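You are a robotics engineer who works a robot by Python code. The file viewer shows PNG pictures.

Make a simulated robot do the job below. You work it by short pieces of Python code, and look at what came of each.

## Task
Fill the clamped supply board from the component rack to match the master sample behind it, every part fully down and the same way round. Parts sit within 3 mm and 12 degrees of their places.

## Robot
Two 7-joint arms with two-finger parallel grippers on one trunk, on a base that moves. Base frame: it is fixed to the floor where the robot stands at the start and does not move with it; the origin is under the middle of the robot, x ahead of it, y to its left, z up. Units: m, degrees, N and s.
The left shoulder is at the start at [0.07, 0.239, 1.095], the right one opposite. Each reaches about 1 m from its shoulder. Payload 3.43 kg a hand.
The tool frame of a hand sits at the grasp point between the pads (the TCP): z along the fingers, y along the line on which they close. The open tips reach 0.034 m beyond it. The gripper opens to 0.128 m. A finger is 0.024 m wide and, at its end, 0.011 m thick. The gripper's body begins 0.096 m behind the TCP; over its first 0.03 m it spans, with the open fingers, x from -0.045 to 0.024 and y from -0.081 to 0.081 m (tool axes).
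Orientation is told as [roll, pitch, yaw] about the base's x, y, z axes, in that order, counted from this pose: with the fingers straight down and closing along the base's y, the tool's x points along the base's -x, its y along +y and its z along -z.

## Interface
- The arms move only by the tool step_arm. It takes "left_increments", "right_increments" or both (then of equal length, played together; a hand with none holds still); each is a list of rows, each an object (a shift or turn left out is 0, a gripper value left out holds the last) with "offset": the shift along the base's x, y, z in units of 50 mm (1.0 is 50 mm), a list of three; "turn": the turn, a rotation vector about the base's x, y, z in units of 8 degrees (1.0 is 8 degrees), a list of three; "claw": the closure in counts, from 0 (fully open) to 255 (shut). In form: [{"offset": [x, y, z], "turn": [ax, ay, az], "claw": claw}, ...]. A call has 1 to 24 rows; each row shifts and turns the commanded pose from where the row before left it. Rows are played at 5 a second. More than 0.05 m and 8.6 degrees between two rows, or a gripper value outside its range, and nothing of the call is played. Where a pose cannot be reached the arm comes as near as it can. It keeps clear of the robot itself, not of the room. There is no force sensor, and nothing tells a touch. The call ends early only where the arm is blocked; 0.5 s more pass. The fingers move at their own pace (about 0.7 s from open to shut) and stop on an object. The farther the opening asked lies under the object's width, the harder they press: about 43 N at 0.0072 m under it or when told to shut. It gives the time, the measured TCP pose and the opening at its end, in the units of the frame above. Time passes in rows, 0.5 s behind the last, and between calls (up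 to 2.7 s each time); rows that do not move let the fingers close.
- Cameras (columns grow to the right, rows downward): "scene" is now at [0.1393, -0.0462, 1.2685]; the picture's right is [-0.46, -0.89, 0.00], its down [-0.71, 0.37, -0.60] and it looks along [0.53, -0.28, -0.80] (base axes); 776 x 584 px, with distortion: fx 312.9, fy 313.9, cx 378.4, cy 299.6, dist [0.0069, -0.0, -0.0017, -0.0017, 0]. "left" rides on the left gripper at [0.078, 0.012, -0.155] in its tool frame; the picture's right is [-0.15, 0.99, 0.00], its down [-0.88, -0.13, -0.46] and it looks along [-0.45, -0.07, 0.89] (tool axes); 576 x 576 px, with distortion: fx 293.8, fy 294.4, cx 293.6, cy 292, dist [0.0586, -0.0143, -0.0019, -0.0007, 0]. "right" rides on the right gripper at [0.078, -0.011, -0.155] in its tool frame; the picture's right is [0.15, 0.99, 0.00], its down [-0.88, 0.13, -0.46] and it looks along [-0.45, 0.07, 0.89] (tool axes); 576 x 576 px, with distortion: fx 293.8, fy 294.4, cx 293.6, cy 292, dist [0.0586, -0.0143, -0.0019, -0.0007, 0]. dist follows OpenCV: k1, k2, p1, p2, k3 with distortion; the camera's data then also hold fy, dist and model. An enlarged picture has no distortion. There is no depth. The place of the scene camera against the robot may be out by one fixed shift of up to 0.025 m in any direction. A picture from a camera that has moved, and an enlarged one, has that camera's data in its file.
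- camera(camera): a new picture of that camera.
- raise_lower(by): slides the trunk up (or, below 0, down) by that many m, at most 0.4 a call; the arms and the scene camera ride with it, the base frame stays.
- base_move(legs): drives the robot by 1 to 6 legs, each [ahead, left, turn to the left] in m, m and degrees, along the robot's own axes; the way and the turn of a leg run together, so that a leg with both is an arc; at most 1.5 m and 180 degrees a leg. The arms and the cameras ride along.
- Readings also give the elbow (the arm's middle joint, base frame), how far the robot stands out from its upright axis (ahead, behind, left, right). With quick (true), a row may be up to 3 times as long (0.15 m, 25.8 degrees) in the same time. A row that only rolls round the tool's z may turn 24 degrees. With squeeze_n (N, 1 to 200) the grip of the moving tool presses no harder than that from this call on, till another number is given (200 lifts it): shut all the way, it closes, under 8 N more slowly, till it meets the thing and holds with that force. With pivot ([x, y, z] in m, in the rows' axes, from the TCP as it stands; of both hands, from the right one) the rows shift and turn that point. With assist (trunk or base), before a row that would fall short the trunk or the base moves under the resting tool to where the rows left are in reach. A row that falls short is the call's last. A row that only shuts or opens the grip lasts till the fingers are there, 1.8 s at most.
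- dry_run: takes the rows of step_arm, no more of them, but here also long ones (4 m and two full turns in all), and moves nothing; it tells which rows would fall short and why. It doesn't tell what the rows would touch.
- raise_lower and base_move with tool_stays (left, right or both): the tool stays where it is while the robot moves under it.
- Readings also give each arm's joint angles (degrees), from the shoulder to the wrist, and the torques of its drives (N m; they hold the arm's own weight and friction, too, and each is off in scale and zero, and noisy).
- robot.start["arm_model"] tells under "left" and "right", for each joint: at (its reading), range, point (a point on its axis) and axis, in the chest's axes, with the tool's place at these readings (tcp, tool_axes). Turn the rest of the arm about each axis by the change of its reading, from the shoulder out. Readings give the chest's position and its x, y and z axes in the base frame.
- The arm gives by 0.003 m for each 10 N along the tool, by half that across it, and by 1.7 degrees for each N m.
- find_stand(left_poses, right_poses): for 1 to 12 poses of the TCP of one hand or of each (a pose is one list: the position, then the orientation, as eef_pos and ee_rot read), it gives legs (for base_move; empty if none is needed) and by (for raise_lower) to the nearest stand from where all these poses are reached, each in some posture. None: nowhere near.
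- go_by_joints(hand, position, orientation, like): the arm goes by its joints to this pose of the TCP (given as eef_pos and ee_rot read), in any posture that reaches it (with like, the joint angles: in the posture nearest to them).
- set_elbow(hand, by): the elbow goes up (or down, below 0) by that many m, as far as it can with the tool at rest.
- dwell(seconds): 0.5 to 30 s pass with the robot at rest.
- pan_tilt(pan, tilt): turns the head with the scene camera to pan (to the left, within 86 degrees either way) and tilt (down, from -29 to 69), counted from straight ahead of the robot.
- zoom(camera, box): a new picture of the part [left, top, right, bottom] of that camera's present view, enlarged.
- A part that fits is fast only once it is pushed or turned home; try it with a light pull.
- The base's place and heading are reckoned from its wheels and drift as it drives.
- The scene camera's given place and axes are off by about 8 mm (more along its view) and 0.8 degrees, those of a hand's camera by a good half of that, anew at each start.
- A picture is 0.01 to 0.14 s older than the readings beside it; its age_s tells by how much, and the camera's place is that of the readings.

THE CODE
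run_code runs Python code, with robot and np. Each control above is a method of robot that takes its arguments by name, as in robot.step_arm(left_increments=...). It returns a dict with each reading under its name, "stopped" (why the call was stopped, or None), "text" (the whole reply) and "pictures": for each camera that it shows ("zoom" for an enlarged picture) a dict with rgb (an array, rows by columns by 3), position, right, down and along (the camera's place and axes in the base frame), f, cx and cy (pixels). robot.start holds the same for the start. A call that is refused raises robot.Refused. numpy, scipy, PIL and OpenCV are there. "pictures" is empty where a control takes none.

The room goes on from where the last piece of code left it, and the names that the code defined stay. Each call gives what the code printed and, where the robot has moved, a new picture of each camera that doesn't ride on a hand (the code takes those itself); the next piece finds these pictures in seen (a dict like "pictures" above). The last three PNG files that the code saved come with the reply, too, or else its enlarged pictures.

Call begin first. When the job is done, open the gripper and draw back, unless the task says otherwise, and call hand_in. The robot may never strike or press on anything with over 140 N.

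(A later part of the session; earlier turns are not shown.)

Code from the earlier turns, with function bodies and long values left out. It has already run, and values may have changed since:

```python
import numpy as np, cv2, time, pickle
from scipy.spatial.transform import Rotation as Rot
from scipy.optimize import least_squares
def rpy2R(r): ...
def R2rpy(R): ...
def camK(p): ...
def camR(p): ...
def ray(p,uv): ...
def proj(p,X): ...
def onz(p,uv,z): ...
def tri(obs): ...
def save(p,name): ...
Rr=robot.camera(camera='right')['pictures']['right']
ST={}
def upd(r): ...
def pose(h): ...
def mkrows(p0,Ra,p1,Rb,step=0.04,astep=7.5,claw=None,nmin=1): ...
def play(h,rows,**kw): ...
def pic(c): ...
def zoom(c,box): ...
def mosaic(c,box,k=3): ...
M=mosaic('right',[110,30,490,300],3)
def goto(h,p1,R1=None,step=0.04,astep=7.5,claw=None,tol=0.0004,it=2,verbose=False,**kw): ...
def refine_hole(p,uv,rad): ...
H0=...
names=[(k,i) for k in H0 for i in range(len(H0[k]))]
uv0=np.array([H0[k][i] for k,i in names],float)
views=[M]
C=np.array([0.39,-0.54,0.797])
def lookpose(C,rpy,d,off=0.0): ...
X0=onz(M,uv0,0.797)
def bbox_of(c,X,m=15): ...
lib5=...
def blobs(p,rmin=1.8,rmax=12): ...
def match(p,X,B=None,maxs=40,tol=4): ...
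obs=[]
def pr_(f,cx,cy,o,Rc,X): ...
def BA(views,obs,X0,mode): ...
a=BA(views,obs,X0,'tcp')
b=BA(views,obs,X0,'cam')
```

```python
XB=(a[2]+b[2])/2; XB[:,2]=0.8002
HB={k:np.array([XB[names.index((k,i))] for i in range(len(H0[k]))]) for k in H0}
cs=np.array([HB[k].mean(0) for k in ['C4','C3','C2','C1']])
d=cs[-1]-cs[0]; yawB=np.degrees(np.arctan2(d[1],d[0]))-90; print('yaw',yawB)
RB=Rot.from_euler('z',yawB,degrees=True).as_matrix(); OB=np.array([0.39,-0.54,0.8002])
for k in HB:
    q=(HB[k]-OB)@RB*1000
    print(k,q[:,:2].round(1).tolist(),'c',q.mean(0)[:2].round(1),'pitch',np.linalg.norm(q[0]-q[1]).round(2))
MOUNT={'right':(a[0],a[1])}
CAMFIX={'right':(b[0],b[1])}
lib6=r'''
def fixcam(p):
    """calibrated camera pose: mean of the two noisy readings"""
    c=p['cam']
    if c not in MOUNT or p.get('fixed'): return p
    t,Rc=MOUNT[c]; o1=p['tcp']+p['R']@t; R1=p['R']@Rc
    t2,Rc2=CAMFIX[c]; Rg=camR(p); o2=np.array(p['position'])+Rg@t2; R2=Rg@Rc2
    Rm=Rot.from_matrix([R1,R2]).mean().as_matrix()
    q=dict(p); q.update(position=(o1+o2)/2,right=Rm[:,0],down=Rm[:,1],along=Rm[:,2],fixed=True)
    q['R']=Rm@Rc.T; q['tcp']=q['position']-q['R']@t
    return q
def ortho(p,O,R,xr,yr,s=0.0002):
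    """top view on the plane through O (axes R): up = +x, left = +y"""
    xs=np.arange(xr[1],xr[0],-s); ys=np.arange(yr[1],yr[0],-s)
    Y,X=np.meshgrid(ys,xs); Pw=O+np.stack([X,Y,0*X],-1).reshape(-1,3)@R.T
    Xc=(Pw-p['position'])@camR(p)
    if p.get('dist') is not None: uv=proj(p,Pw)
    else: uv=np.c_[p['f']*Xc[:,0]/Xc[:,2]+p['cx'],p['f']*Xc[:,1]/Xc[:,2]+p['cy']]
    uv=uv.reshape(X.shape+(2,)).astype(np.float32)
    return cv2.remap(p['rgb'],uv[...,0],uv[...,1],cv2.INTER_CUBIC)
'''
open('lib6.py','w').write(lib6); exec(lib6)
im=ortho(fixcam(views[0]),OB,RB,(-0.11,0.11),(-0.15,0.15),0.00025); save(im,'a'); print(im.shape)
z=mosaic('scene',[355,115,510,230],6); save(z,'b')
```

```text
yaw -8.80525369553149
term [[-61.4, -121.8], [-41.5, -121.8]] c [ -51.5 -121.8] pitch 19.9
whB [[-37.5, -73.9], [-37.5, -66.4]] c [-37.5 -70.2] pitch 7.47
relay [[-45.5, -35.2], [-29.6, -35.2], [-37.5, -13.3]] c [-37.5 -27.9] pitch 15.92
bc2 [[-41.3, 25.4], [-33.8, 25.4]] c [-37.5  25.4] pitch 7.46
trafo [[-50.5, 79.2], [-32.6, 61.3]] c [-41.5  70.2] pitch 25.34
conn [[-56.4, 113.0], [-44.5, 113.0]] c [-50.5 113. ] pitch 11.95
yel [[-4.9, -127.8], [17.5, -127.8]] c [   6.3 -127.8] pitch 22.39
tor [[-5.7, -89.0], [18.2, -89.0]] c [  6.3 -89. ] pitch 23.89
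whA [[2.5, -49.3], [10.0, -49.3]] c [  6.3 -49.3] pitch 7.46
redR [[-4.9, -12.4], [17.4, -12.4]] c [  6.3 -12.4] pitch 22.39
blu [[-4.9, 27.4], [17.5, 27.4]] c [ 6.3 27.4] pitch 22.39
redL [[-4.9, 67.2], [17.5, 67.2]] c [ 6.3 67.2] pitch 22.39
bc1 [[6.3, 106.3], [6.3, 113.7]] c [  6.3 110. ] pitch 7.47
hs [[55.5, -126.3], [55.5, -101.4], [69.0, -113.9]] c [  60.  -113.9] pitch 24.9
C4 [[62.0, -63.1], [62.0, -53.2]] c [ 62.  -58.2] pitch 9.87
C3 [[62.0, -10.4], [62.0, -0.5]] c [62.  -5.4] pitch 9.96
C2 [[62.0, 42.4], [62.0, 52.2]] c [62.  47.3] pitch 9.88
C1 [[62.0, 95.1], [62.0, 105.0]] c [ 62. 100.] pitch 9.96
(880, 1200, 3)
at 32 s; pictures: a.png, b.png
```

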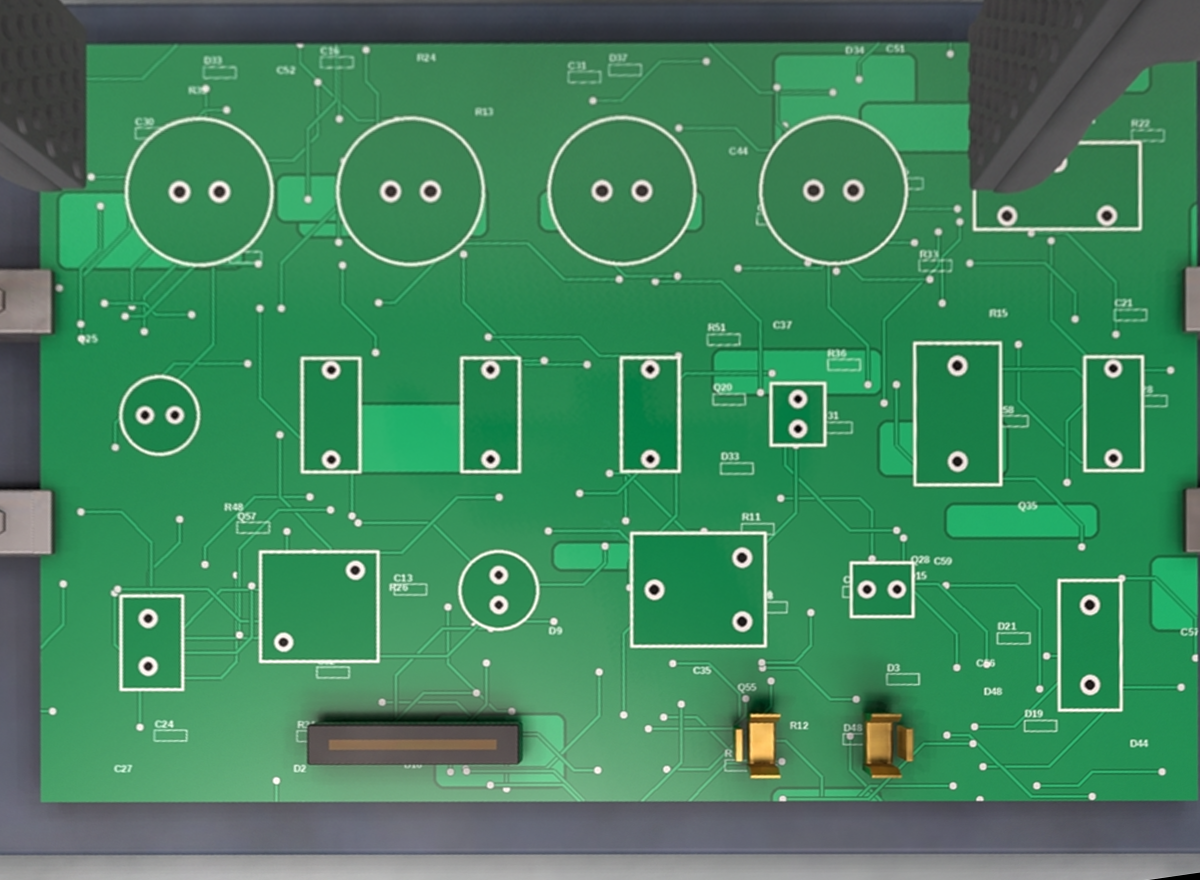

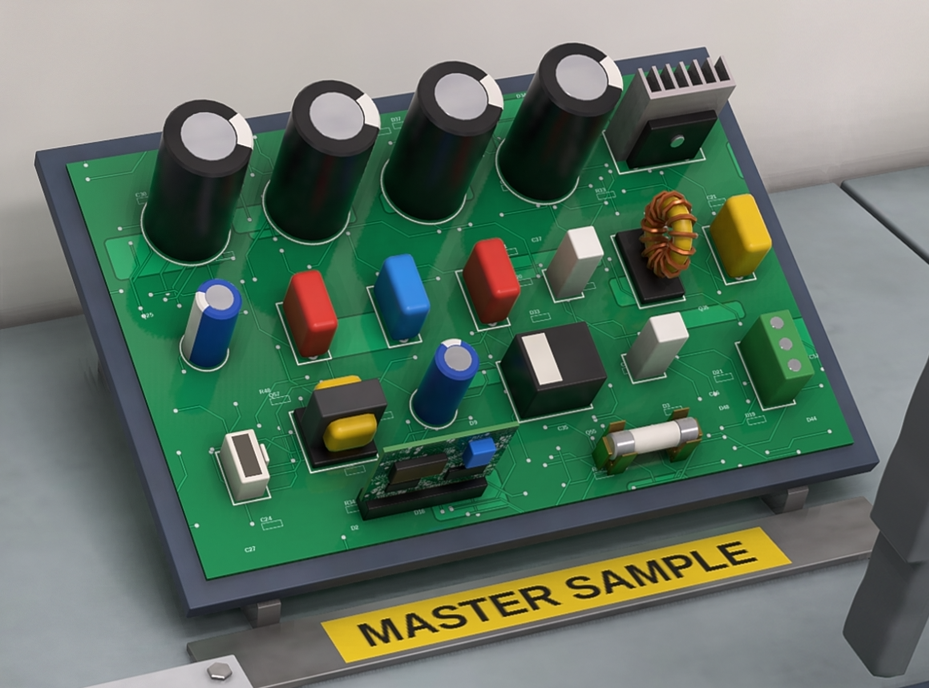

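```python
print(tri([(Rr,(292,347)),(z,(247,462))]))
print(tri([(Rr,(205,311)),(z,(652,438))]))
goto('right',[0.44,-0.55,1.02],rpy2R([0,-5,-9]),it=0)
goto('right',[0.53,-0.565,1.03],rpy2R([0,-38,-9]),it=0)
print(ST['right_joint angles'],ST['right_elbow'])
P=pic('right'); save(P,'a')
```

```text
(array([ 0.6854, -0.3795,  0.8318]), [0.1, 0.3])
(array([ 0.6403, -0.545 ,  0.8172]), [0.6, 2.8])
[105.6, 91.2, -84.6, 119.3, 76.8, -78.1, 37.4] [0.0899, -0.6716, 1.106]
at 35 s; pictures: scene, a.png
```

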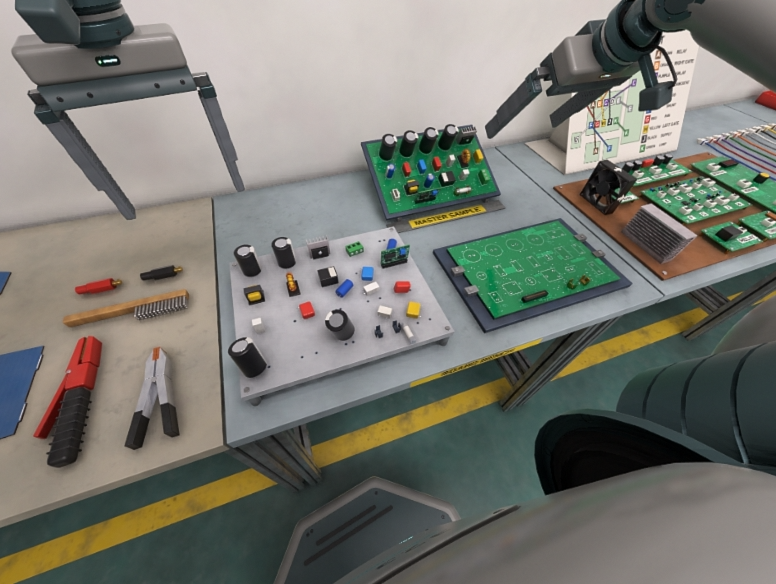

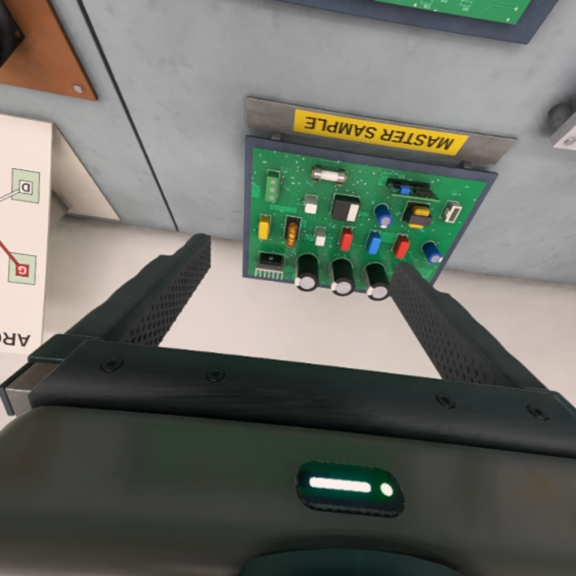

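```python
Mv=[]
z1=mosaic('right',[245,140,490,305],5); Mv.append(z1); save(z1['rgb'][::-1,::-1],'a')
goto('right',[0.58,-0.44,1.05],rpy2R([-10,-35,-9]),it=0)
P=pic('right'); 
Xm=np.array([[0.63,-0.35,0.80],[0.58,-0.66,0.80],[0.80,-0.38,0.95],[0.75,-0.66,0.95]])
b=bbox_of('right',Xm); print(b); 
z2=mosaic('right',b,4); Mv.append(z2); save(z2['rgb'][::-1,::-1],'b')
```

```text
goto right err mm [-0.5 -0.9  1.9] deg 0.19
[np.float64(137.17442932927793), np.float64(57.5645734853355), np.float64(450.81159687686824), np.float64(331.0974168162182)]
at 37 s; pictures: scene, a.png, b.png
```

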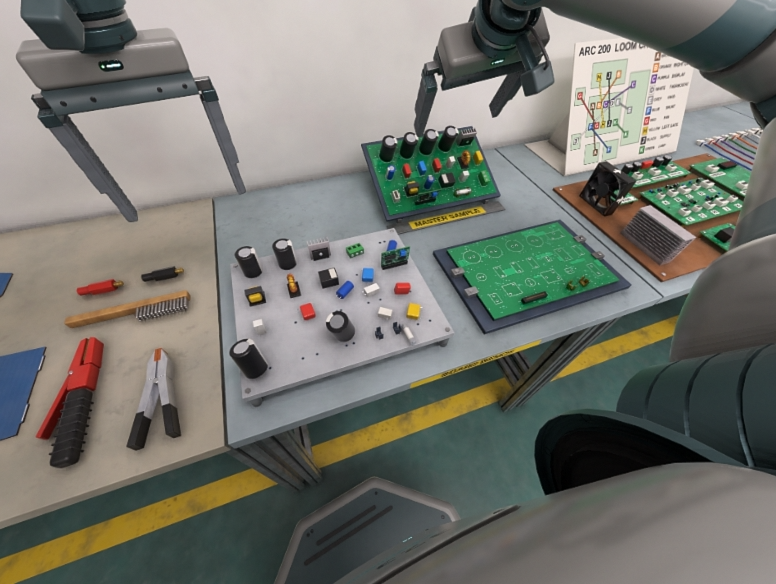

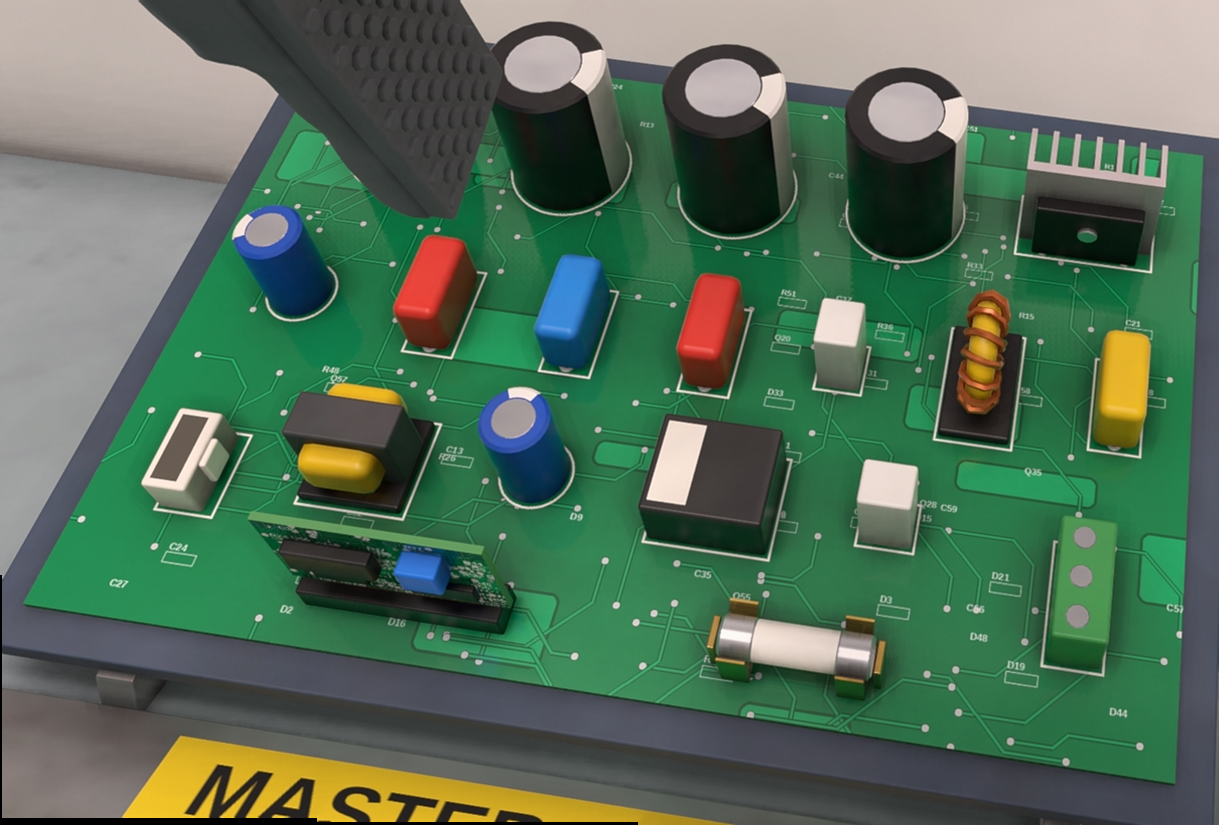

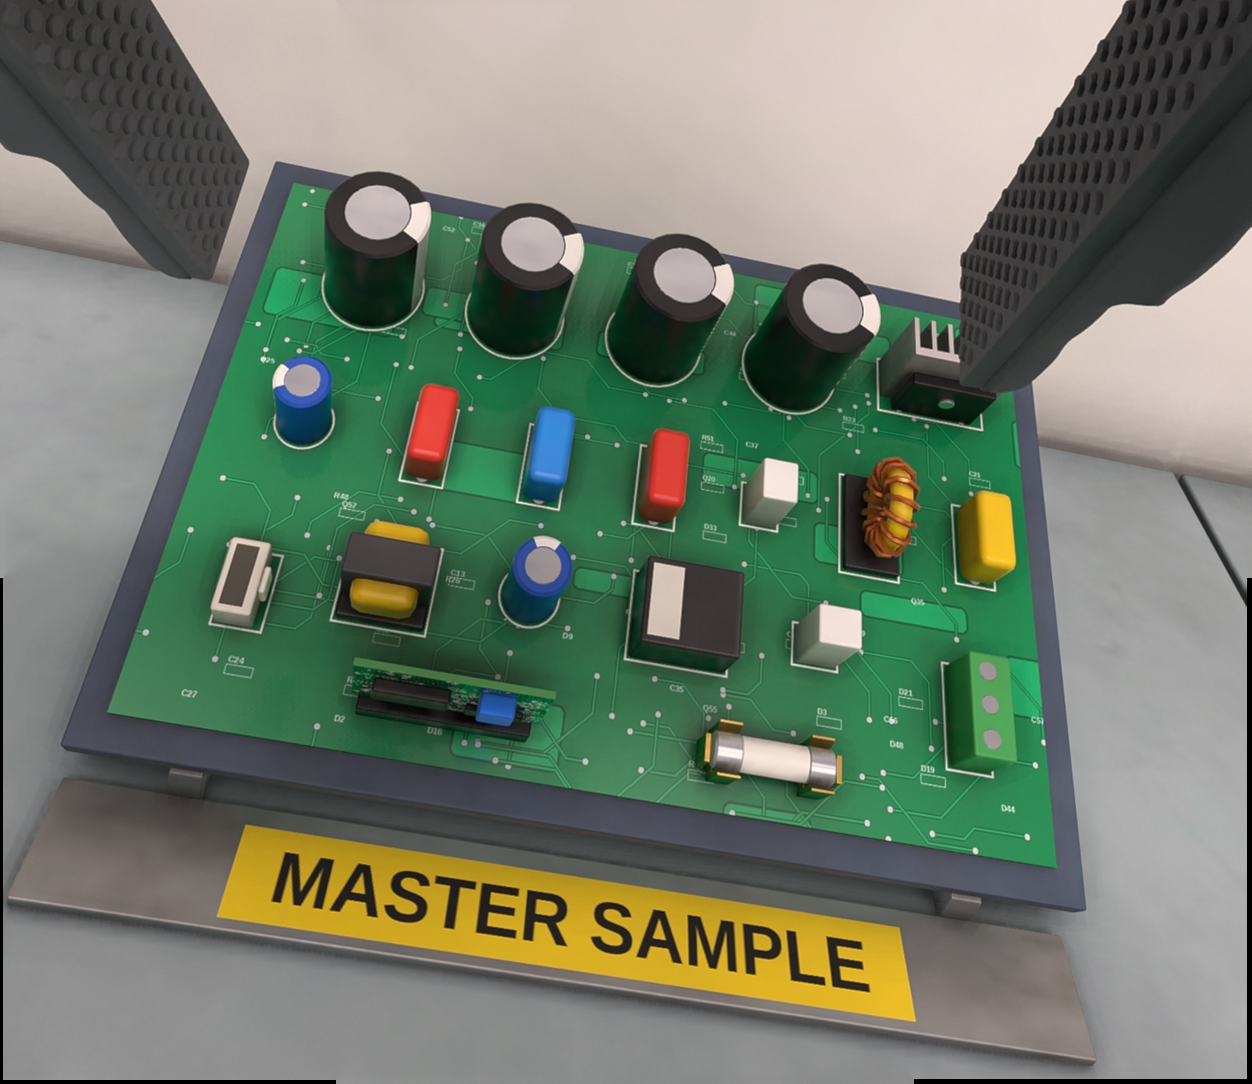

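```python
goto('right',[0.52,-0.66,1.05],rpy2R([15,-30,-9]),it=0)
P=pic('right'); uv=proj(P,[0.64,-0.62,0.85]); print(uv)
z3=zoom('right',[uv[0]-60,uv[1]-60,uv[0]+60,uv[1]+60]); save(z3['rgb'][::-1,::-1],'a')
goto('left',[0.50,0.32,1.08],rpy2R([0,0,0]),it=0)
goto('right',[0.50,-0.40,1.04],rpy2R([0,0,-9]),it=0)
goto('right',[0.55,-0.14,1.01],rpy2R([0,0,-9]),it=0)
upd(robot.dwell(seconds=0.5))
print(ST['right_joint angles'],ST['right_elbow'])
Xr=np.array([[0.32,-0.29,0.82],[0.60,-0.33,0.82],[0.66,0.06,0.82],[0.38,0.10,0.82]])
b=bbox_of('right',Xr,5); print(b)
RV=[fixcam(mosaic('right',b,3))]; save(RV[0]['rgb'][::-1,::-1],'b')
```

```text
goto right err mm [ 1.5  0.7 -1.7] deg 0.69
[288.7757 205.5719]
goto left err mm [ 0.7 -3.1 -0.9] deg 0.1
goto right err mm [-1.1 -1.2  1. ] deg 0.2
[105.8, 34.1, -87.5, 107.6, 105.8, -96.6, 83.9] [0.4291, -0.4525, 1.198]
[np.float64(82.72690860779332), 0, 576, np.float64(301.4447615051002)]
at 46 s; pictures: scene, a.png, b.png
```

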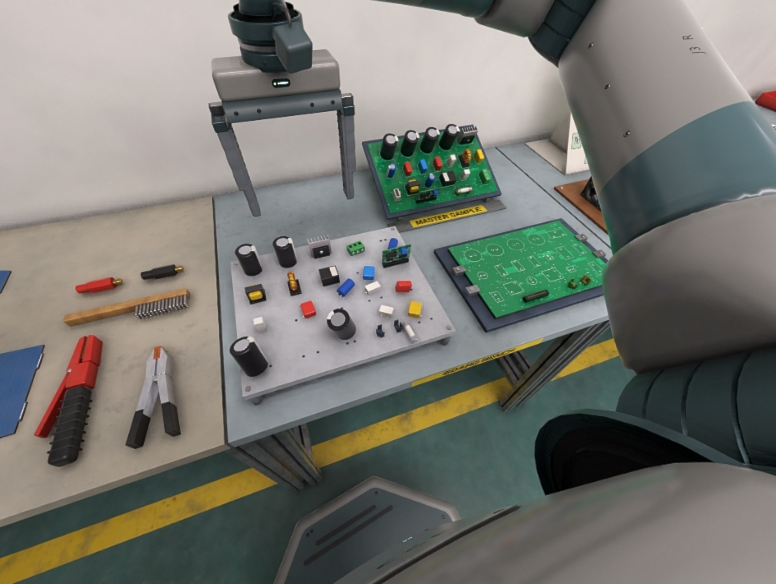

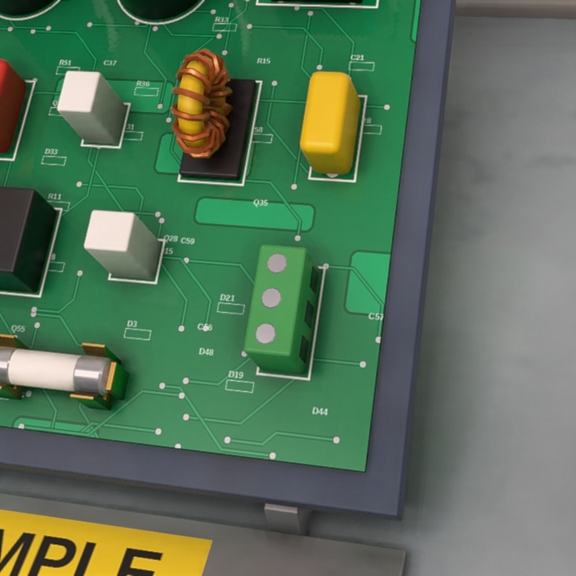

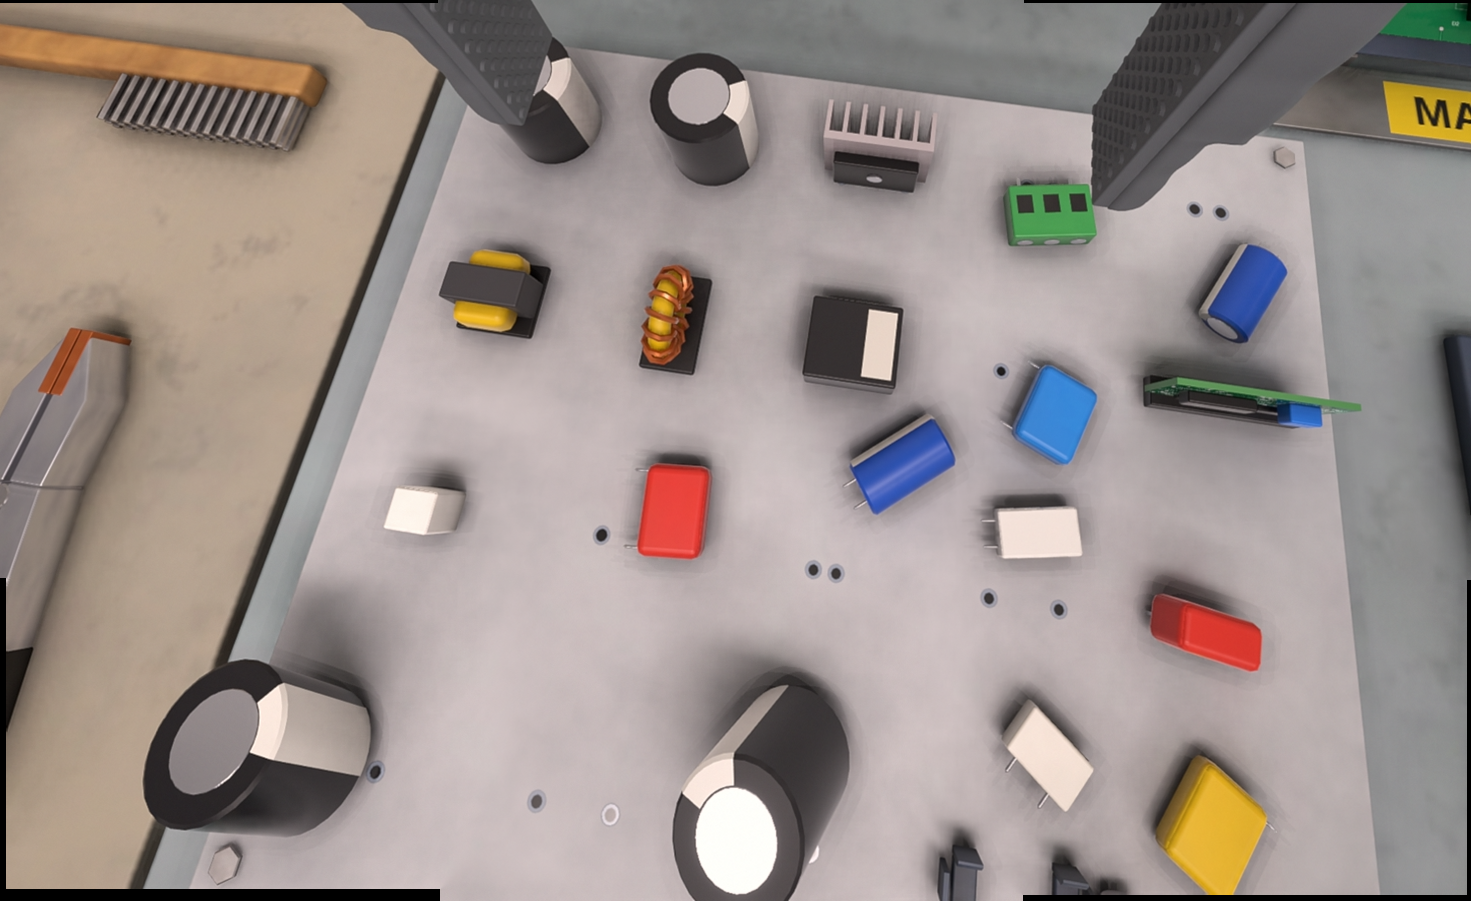

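```python
goto('right',[0.43,-0.15,1.00],rpy2R([0,0,-9]),it=0)
upd(robot.dwell(seconds=0.5))
b=bbox_of('right',Xr,5); b[3]=min(b[3],340); print(b)
RV.append(fixcam(mosaic('right',b,3))); save(RV[-1]['rgb'][::-1,::-1],'a')
z=mosaic('scene',[220,290,370,400],6); save(z,'b')
z=mosaic('scene',[330,230,460,350],6); save(z,'c')
```

```text
goto right err mm [0.7 3.1 1. ] deg 0.44
[np.float64(141.56380338288923), np.float64(96.52769594126877), np.float64(546.6329862117897), 340]
at 49 s; pictures: scene, a.png, b.png, c.png
```

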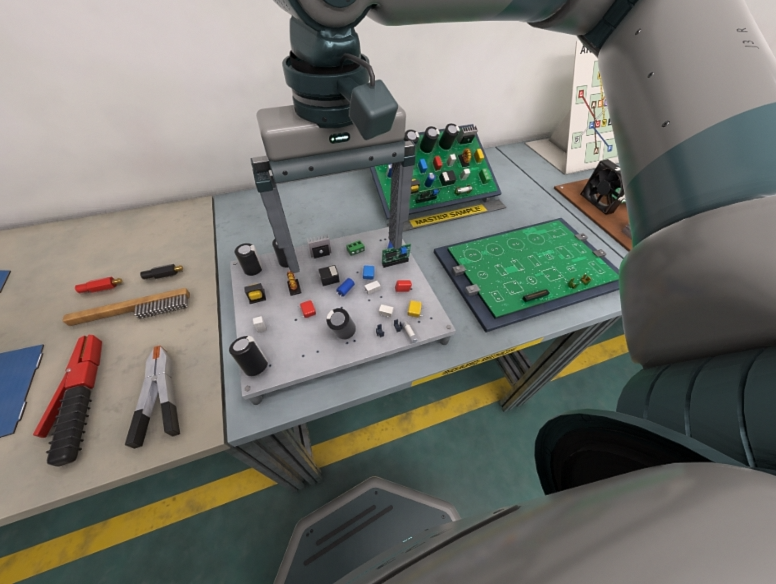

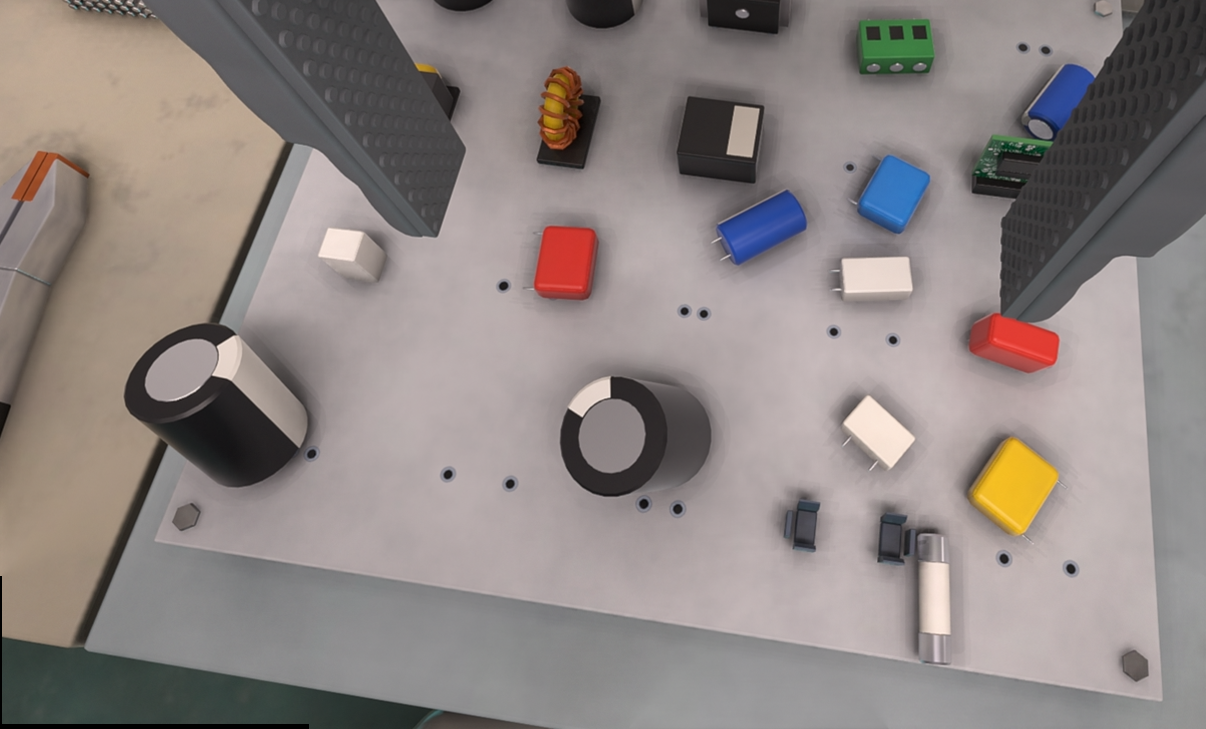

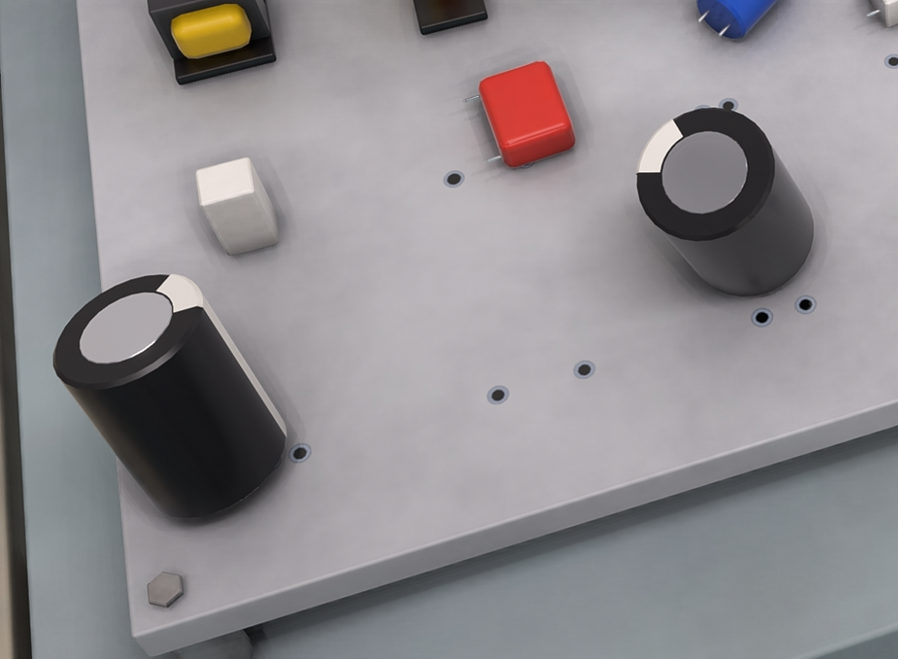

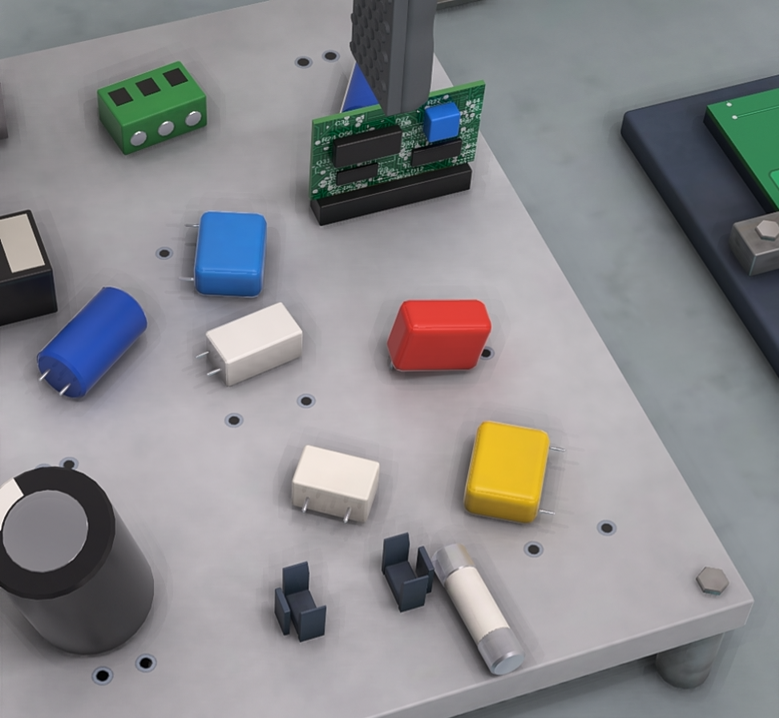

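```python
sc=np.mean([22.5/22.39,20/19.9,25/24.9,24/23.89,12/11.95,16/15.92])
print(sc)
QB=((XB-OB)@RB)*sc; QB[:,2]=0
def BA2(views,obs,Q,mode,t0,Rm,O0,yaw0):
    nV=len(views)
    base=[(v['tcp'],v['R']) if mode=='tcp' else (np.array(v['position']),camR(v)) for v in views]
    def un(x):
        t=t0+x[:3]; Rc=Rm@Rot.from_rotvec(x[3:6]).as_matrix()
        Rb=Rot.from_euler('z',yaw0+x[9],degrees=True).as_matrix(); O=O0+x[6:9]
        return t,Rc,O,Rb,x[10:].reshape(nV,6)
    def res(x):
        t,Rc,O,Rb,dv=un(x); X=O+Q@Rb.T; out=[]
        for v,(idx,uv),(o,R),d in zip(views,obs,base,dv):
            R2=Rot.from_rotvec(d[3:]).as_matrix()@R
            out.append(((pr_(v['f'],v['cx'],v['cy'],o+d[:3]+R2@t,R2@Rc,X[idx])-uv)/0.2).ravel())
            out.append(d[:3]/0.0005); out.append(d[3:]/0.0015)
        return np.concatenate(out)
    s=least_squares(res,np.zeros(10+6*nV),loss='soft_l1',x_scale='jac')
    t,Rc,O,Rb,dv=un(s.x)
    print(mode,'cost',round(s.cost,1),len(s.fun),'t',t,'rot',np.degrees(s.x[3:6]),'O',O,'yaw',yaw0+s.x[9],'rms',(dv[:,:3].std(0)*1000).round(2),np.degrees(dv[:,3:].std(0)).round(2))
    return t,Rc,O,yaw0+s.x[9],dv
a2=BA2(views,obs,QB,'tcp',a[0],a[1],OB,yawB); b2=BA2(views,obs,QB,'cam',b[0] if False else CAMFIX['right'][0],CAMFIX['right'][1],OB,yawB)
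```

```text
1.0046279600804437
tcp cost 27.1 796 t [ 0.0774 -0.018  -0.1609] rot [ 0.0005  0.0558 -0.0151] O [ 0.3901 -0.5398  0.8001] yaw -8.759940732473344 rms [0.53 0.43 0.55] [0.07 0.05 0.07]
cam cost 22.4 796 t [-0.0067  0.0023 -0.0047] rot [-0.0641 -0.001  -0.0005] O [ 0.3901 -0.5401  0.8008] yaw -8.820460496518052 rms [0.47 0.41 0.5 ] [0.04 0.05 0.05]
at 49 s; pictures: none, as the robot has not moved
```

```python
MOUNT={'right':(a2[0],a2[1])}; CAMFIX={'right':(b2[0],b2[1])}
OB=np.array([0.3901,-0.5400,0.8004]); yawB=-8.8; RB=Rot.from_euler('z',yawB,degrees=True).as_matrix()
HQ={k:np.array([QB[names.index((k,i))] for i in range(len(H0[k]))]) for k in H0}
lib7=r'''
def toolcam(p):
    """the same picture with its pose in the tool frame"""
    t,Rc=MOUNT[p['cam']]; q=dict(p); q.update(position=t,right=Rc[:,0],down=Rc[:,1],along=Rc[:,2]); return q
def draw(img,p,polys,col=(255,0,0),closed=False):
    for P in polys:
        uv=proj(p,np.array(P,float).reshape(-1,3))
        if len(uv)==1:
            u,v=uv[0]; cv2.drawMarker(img,(int(round(u)),int(round(v))),col,cv2.MARKER_CROSS,9,1)
        else: cv2.polylines(img,[np.round(uv*16).astype(np.int32)],closed,col,1,cv2.LINE_AA,4)
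    return img
def boxlines(lo,hi,O=np.zeros(3),R=np.eye(3)):
    x0,y0,z0=lo;x1,y1,z1=hi
    L=[[(x0,y0,z),(x1,y0,z),(x1,y1,z),(x0,y1,z),(x0,y0,z)] for z in (z0,z1)]+[[(x,y,z0),(x,y,z1)] for x in (x0,x1) for y in (y0,y1)]
    return [O+np.array(l)@R.T for l in L]
def cyllines(r,h,O=np.zeros(3),R=np.eye(3)):
    a=np.linspace(0,2*np.pi,49)
    return [O+np.c_[r*np.cos(a),r*np.sin(a),0*a+z]@R.T for z in (0,h)]
def grip(h,claw,n=1,**kw):
    return upd(robot.step_arm(**{h+'_increments':[{'claw':int(claw)}]*n},**kw))
def cl(w): return int(np.clip(round(255*(1-w/0.128)),0,255))
'''
open('lib7.py','w').write(lib7); exec(lib7)
RV=[fixcam({**v,'fixed':False}) if False else v for v in RV]
z=toolcam(mosaic('right',[150,200,450,340],3)); im=z['rgb'].copy()
for s in (1,-1): draw(im,z,boxlines((-0.012,s*0.064,0.0),(0.012,s*0.075,0.034)))
save(im,'a')
r=grip('right',cl(0.02)); print(r['right_opening'],r['clock']); r=upd(robot.dwell(seconds=0.5)); print(r['right_opening'])
z=toolcam(zoom('right',[200,180,392,372])); im=z['rgb'].copy(); w=r['right_opening']/2
for s in (1,-1): draw(im,z,boxlines((-0.012,s*w,0.0),(0.012,s*(w+0.011),0.034)))
save(im,'b')
z=zoom('scene',[240,90,460,290]); save(z,'c')
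```

```text
0.02 49.5
0.02
at 50 s; pictures: scene, a.png, b.png, c.png
```

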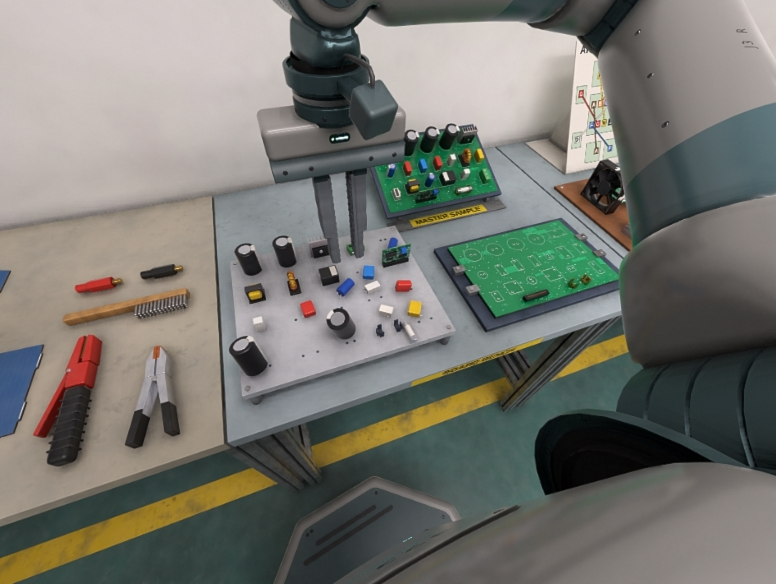

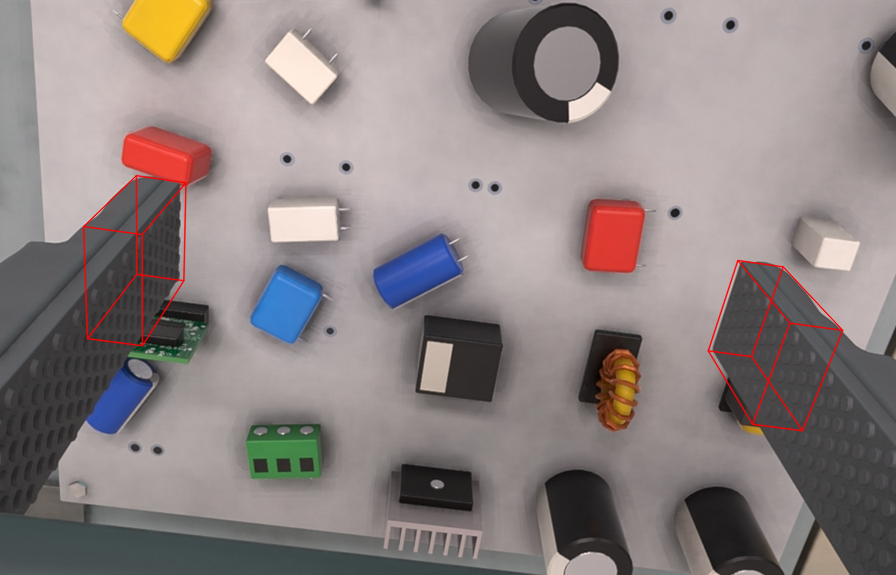

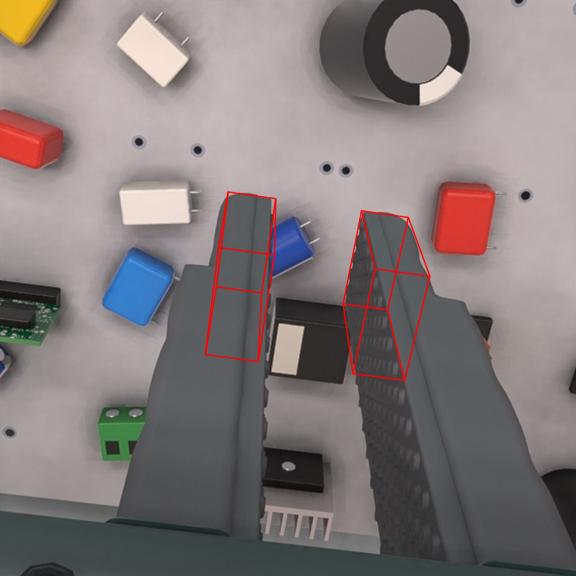

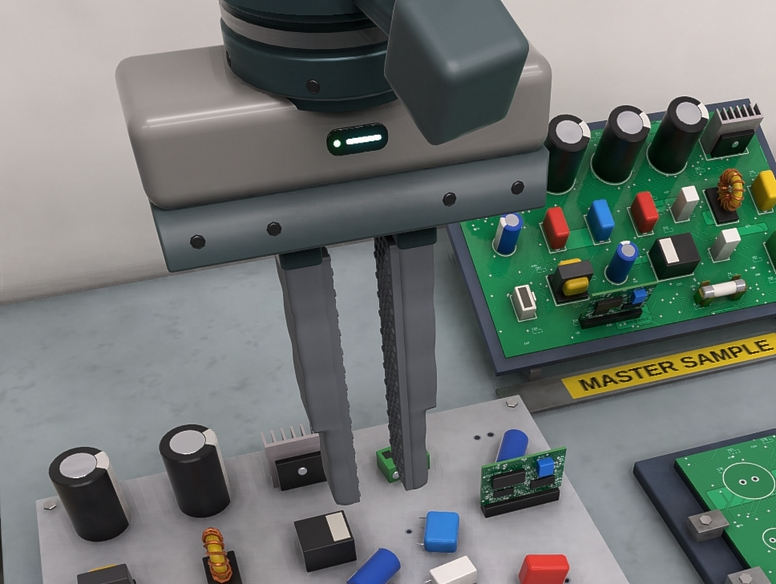

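```python
def unrot(p,uv): H,W=p['rgb'].shape[:2]; return np.array([W-1-uv[0],H-1-uv[1]],float)
pairs=[((602,535),(504,286)),((813,569),(684,311)),((836,573),(704,314)),((989,598),(833,331)),((1059,609),(893,340)),((1001,371),(850,167)),((1195,209),(1022,47)),((1221,213),(1045,50)),((376,771),(312,453)),((536,801),(448,474))]
for u0,u1 in pairs:
    print(tri([(RV[0],unrot(RV[0],u0)),(RV[1],unrot(RV[1],u1))]))
grip('right',0)
for pos,rpy in [([0.47,-0.20,0.97],[0,0,-60]),([0.47,-0.10,0.97],[0,0,-99]),([0.52,-0.20,0.97],[0,0,30])]:
    goto('right',pos,rpy2R(rpy),it=0); upd(robot.dwell(seconds=0.5)); print(ST['right_joint angles'])
    b=bbox_of('right',Xr,5); b[3]=min(b[3],340)
    RV.append(fixcam(mosaic('right',b,2.5)))
for i,n in zip((2,3,4),'abc'): save(RV[i]['rgb'][::-1,::-1],n)
```

```text
(array([ 0.4634, -0.0644,  0.8201]), [1.2, 1.0])
(array([ 0.4525, -0.1354,  0.8202]), [0.9, 0.8])
(array([ 0.4512, -0.1431,  0.82  ]), [1.1, 0.9])
(array([ 0.4435, -0.1928,  0.8216]), [0.6, 0.5])
(array([ 0.4401, -0.2157,  0.8204]), [0.9, 0.7])
(array([ 0.5134, -0.2039,  0.8208]), [0.9, 0.8])
(array([ 0.5721, -0.2855,  0.8216]), [0.1, 0.1])
(array([ 0.5704, -0.2955,  0.8216]), [0.2, 0.1])
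(array([ 0.4016, -0.0023,  0.8204]), [1.5, 1.2])
(array([ 0.3937, -0.0521,  0.8205]), [1.8, 1.5])
goto right err mm [-0.5 -1.  -1.8] deg 0.54
[109.0, 45.8, -93.7, 125.7, 106.6, -90.7, 139.4]
[138.9, 20.1, -131.9, 122.5, 124.4, -53.9, 172.8]
goto right err mm [-0.1  2.  -0.9] deg 0.22
[123.0, 40.9, -115.3, 117.1, 111.0, -77.3, 38.4]
at 60 s; pictures: scene, a.png, b.png, c.png
```

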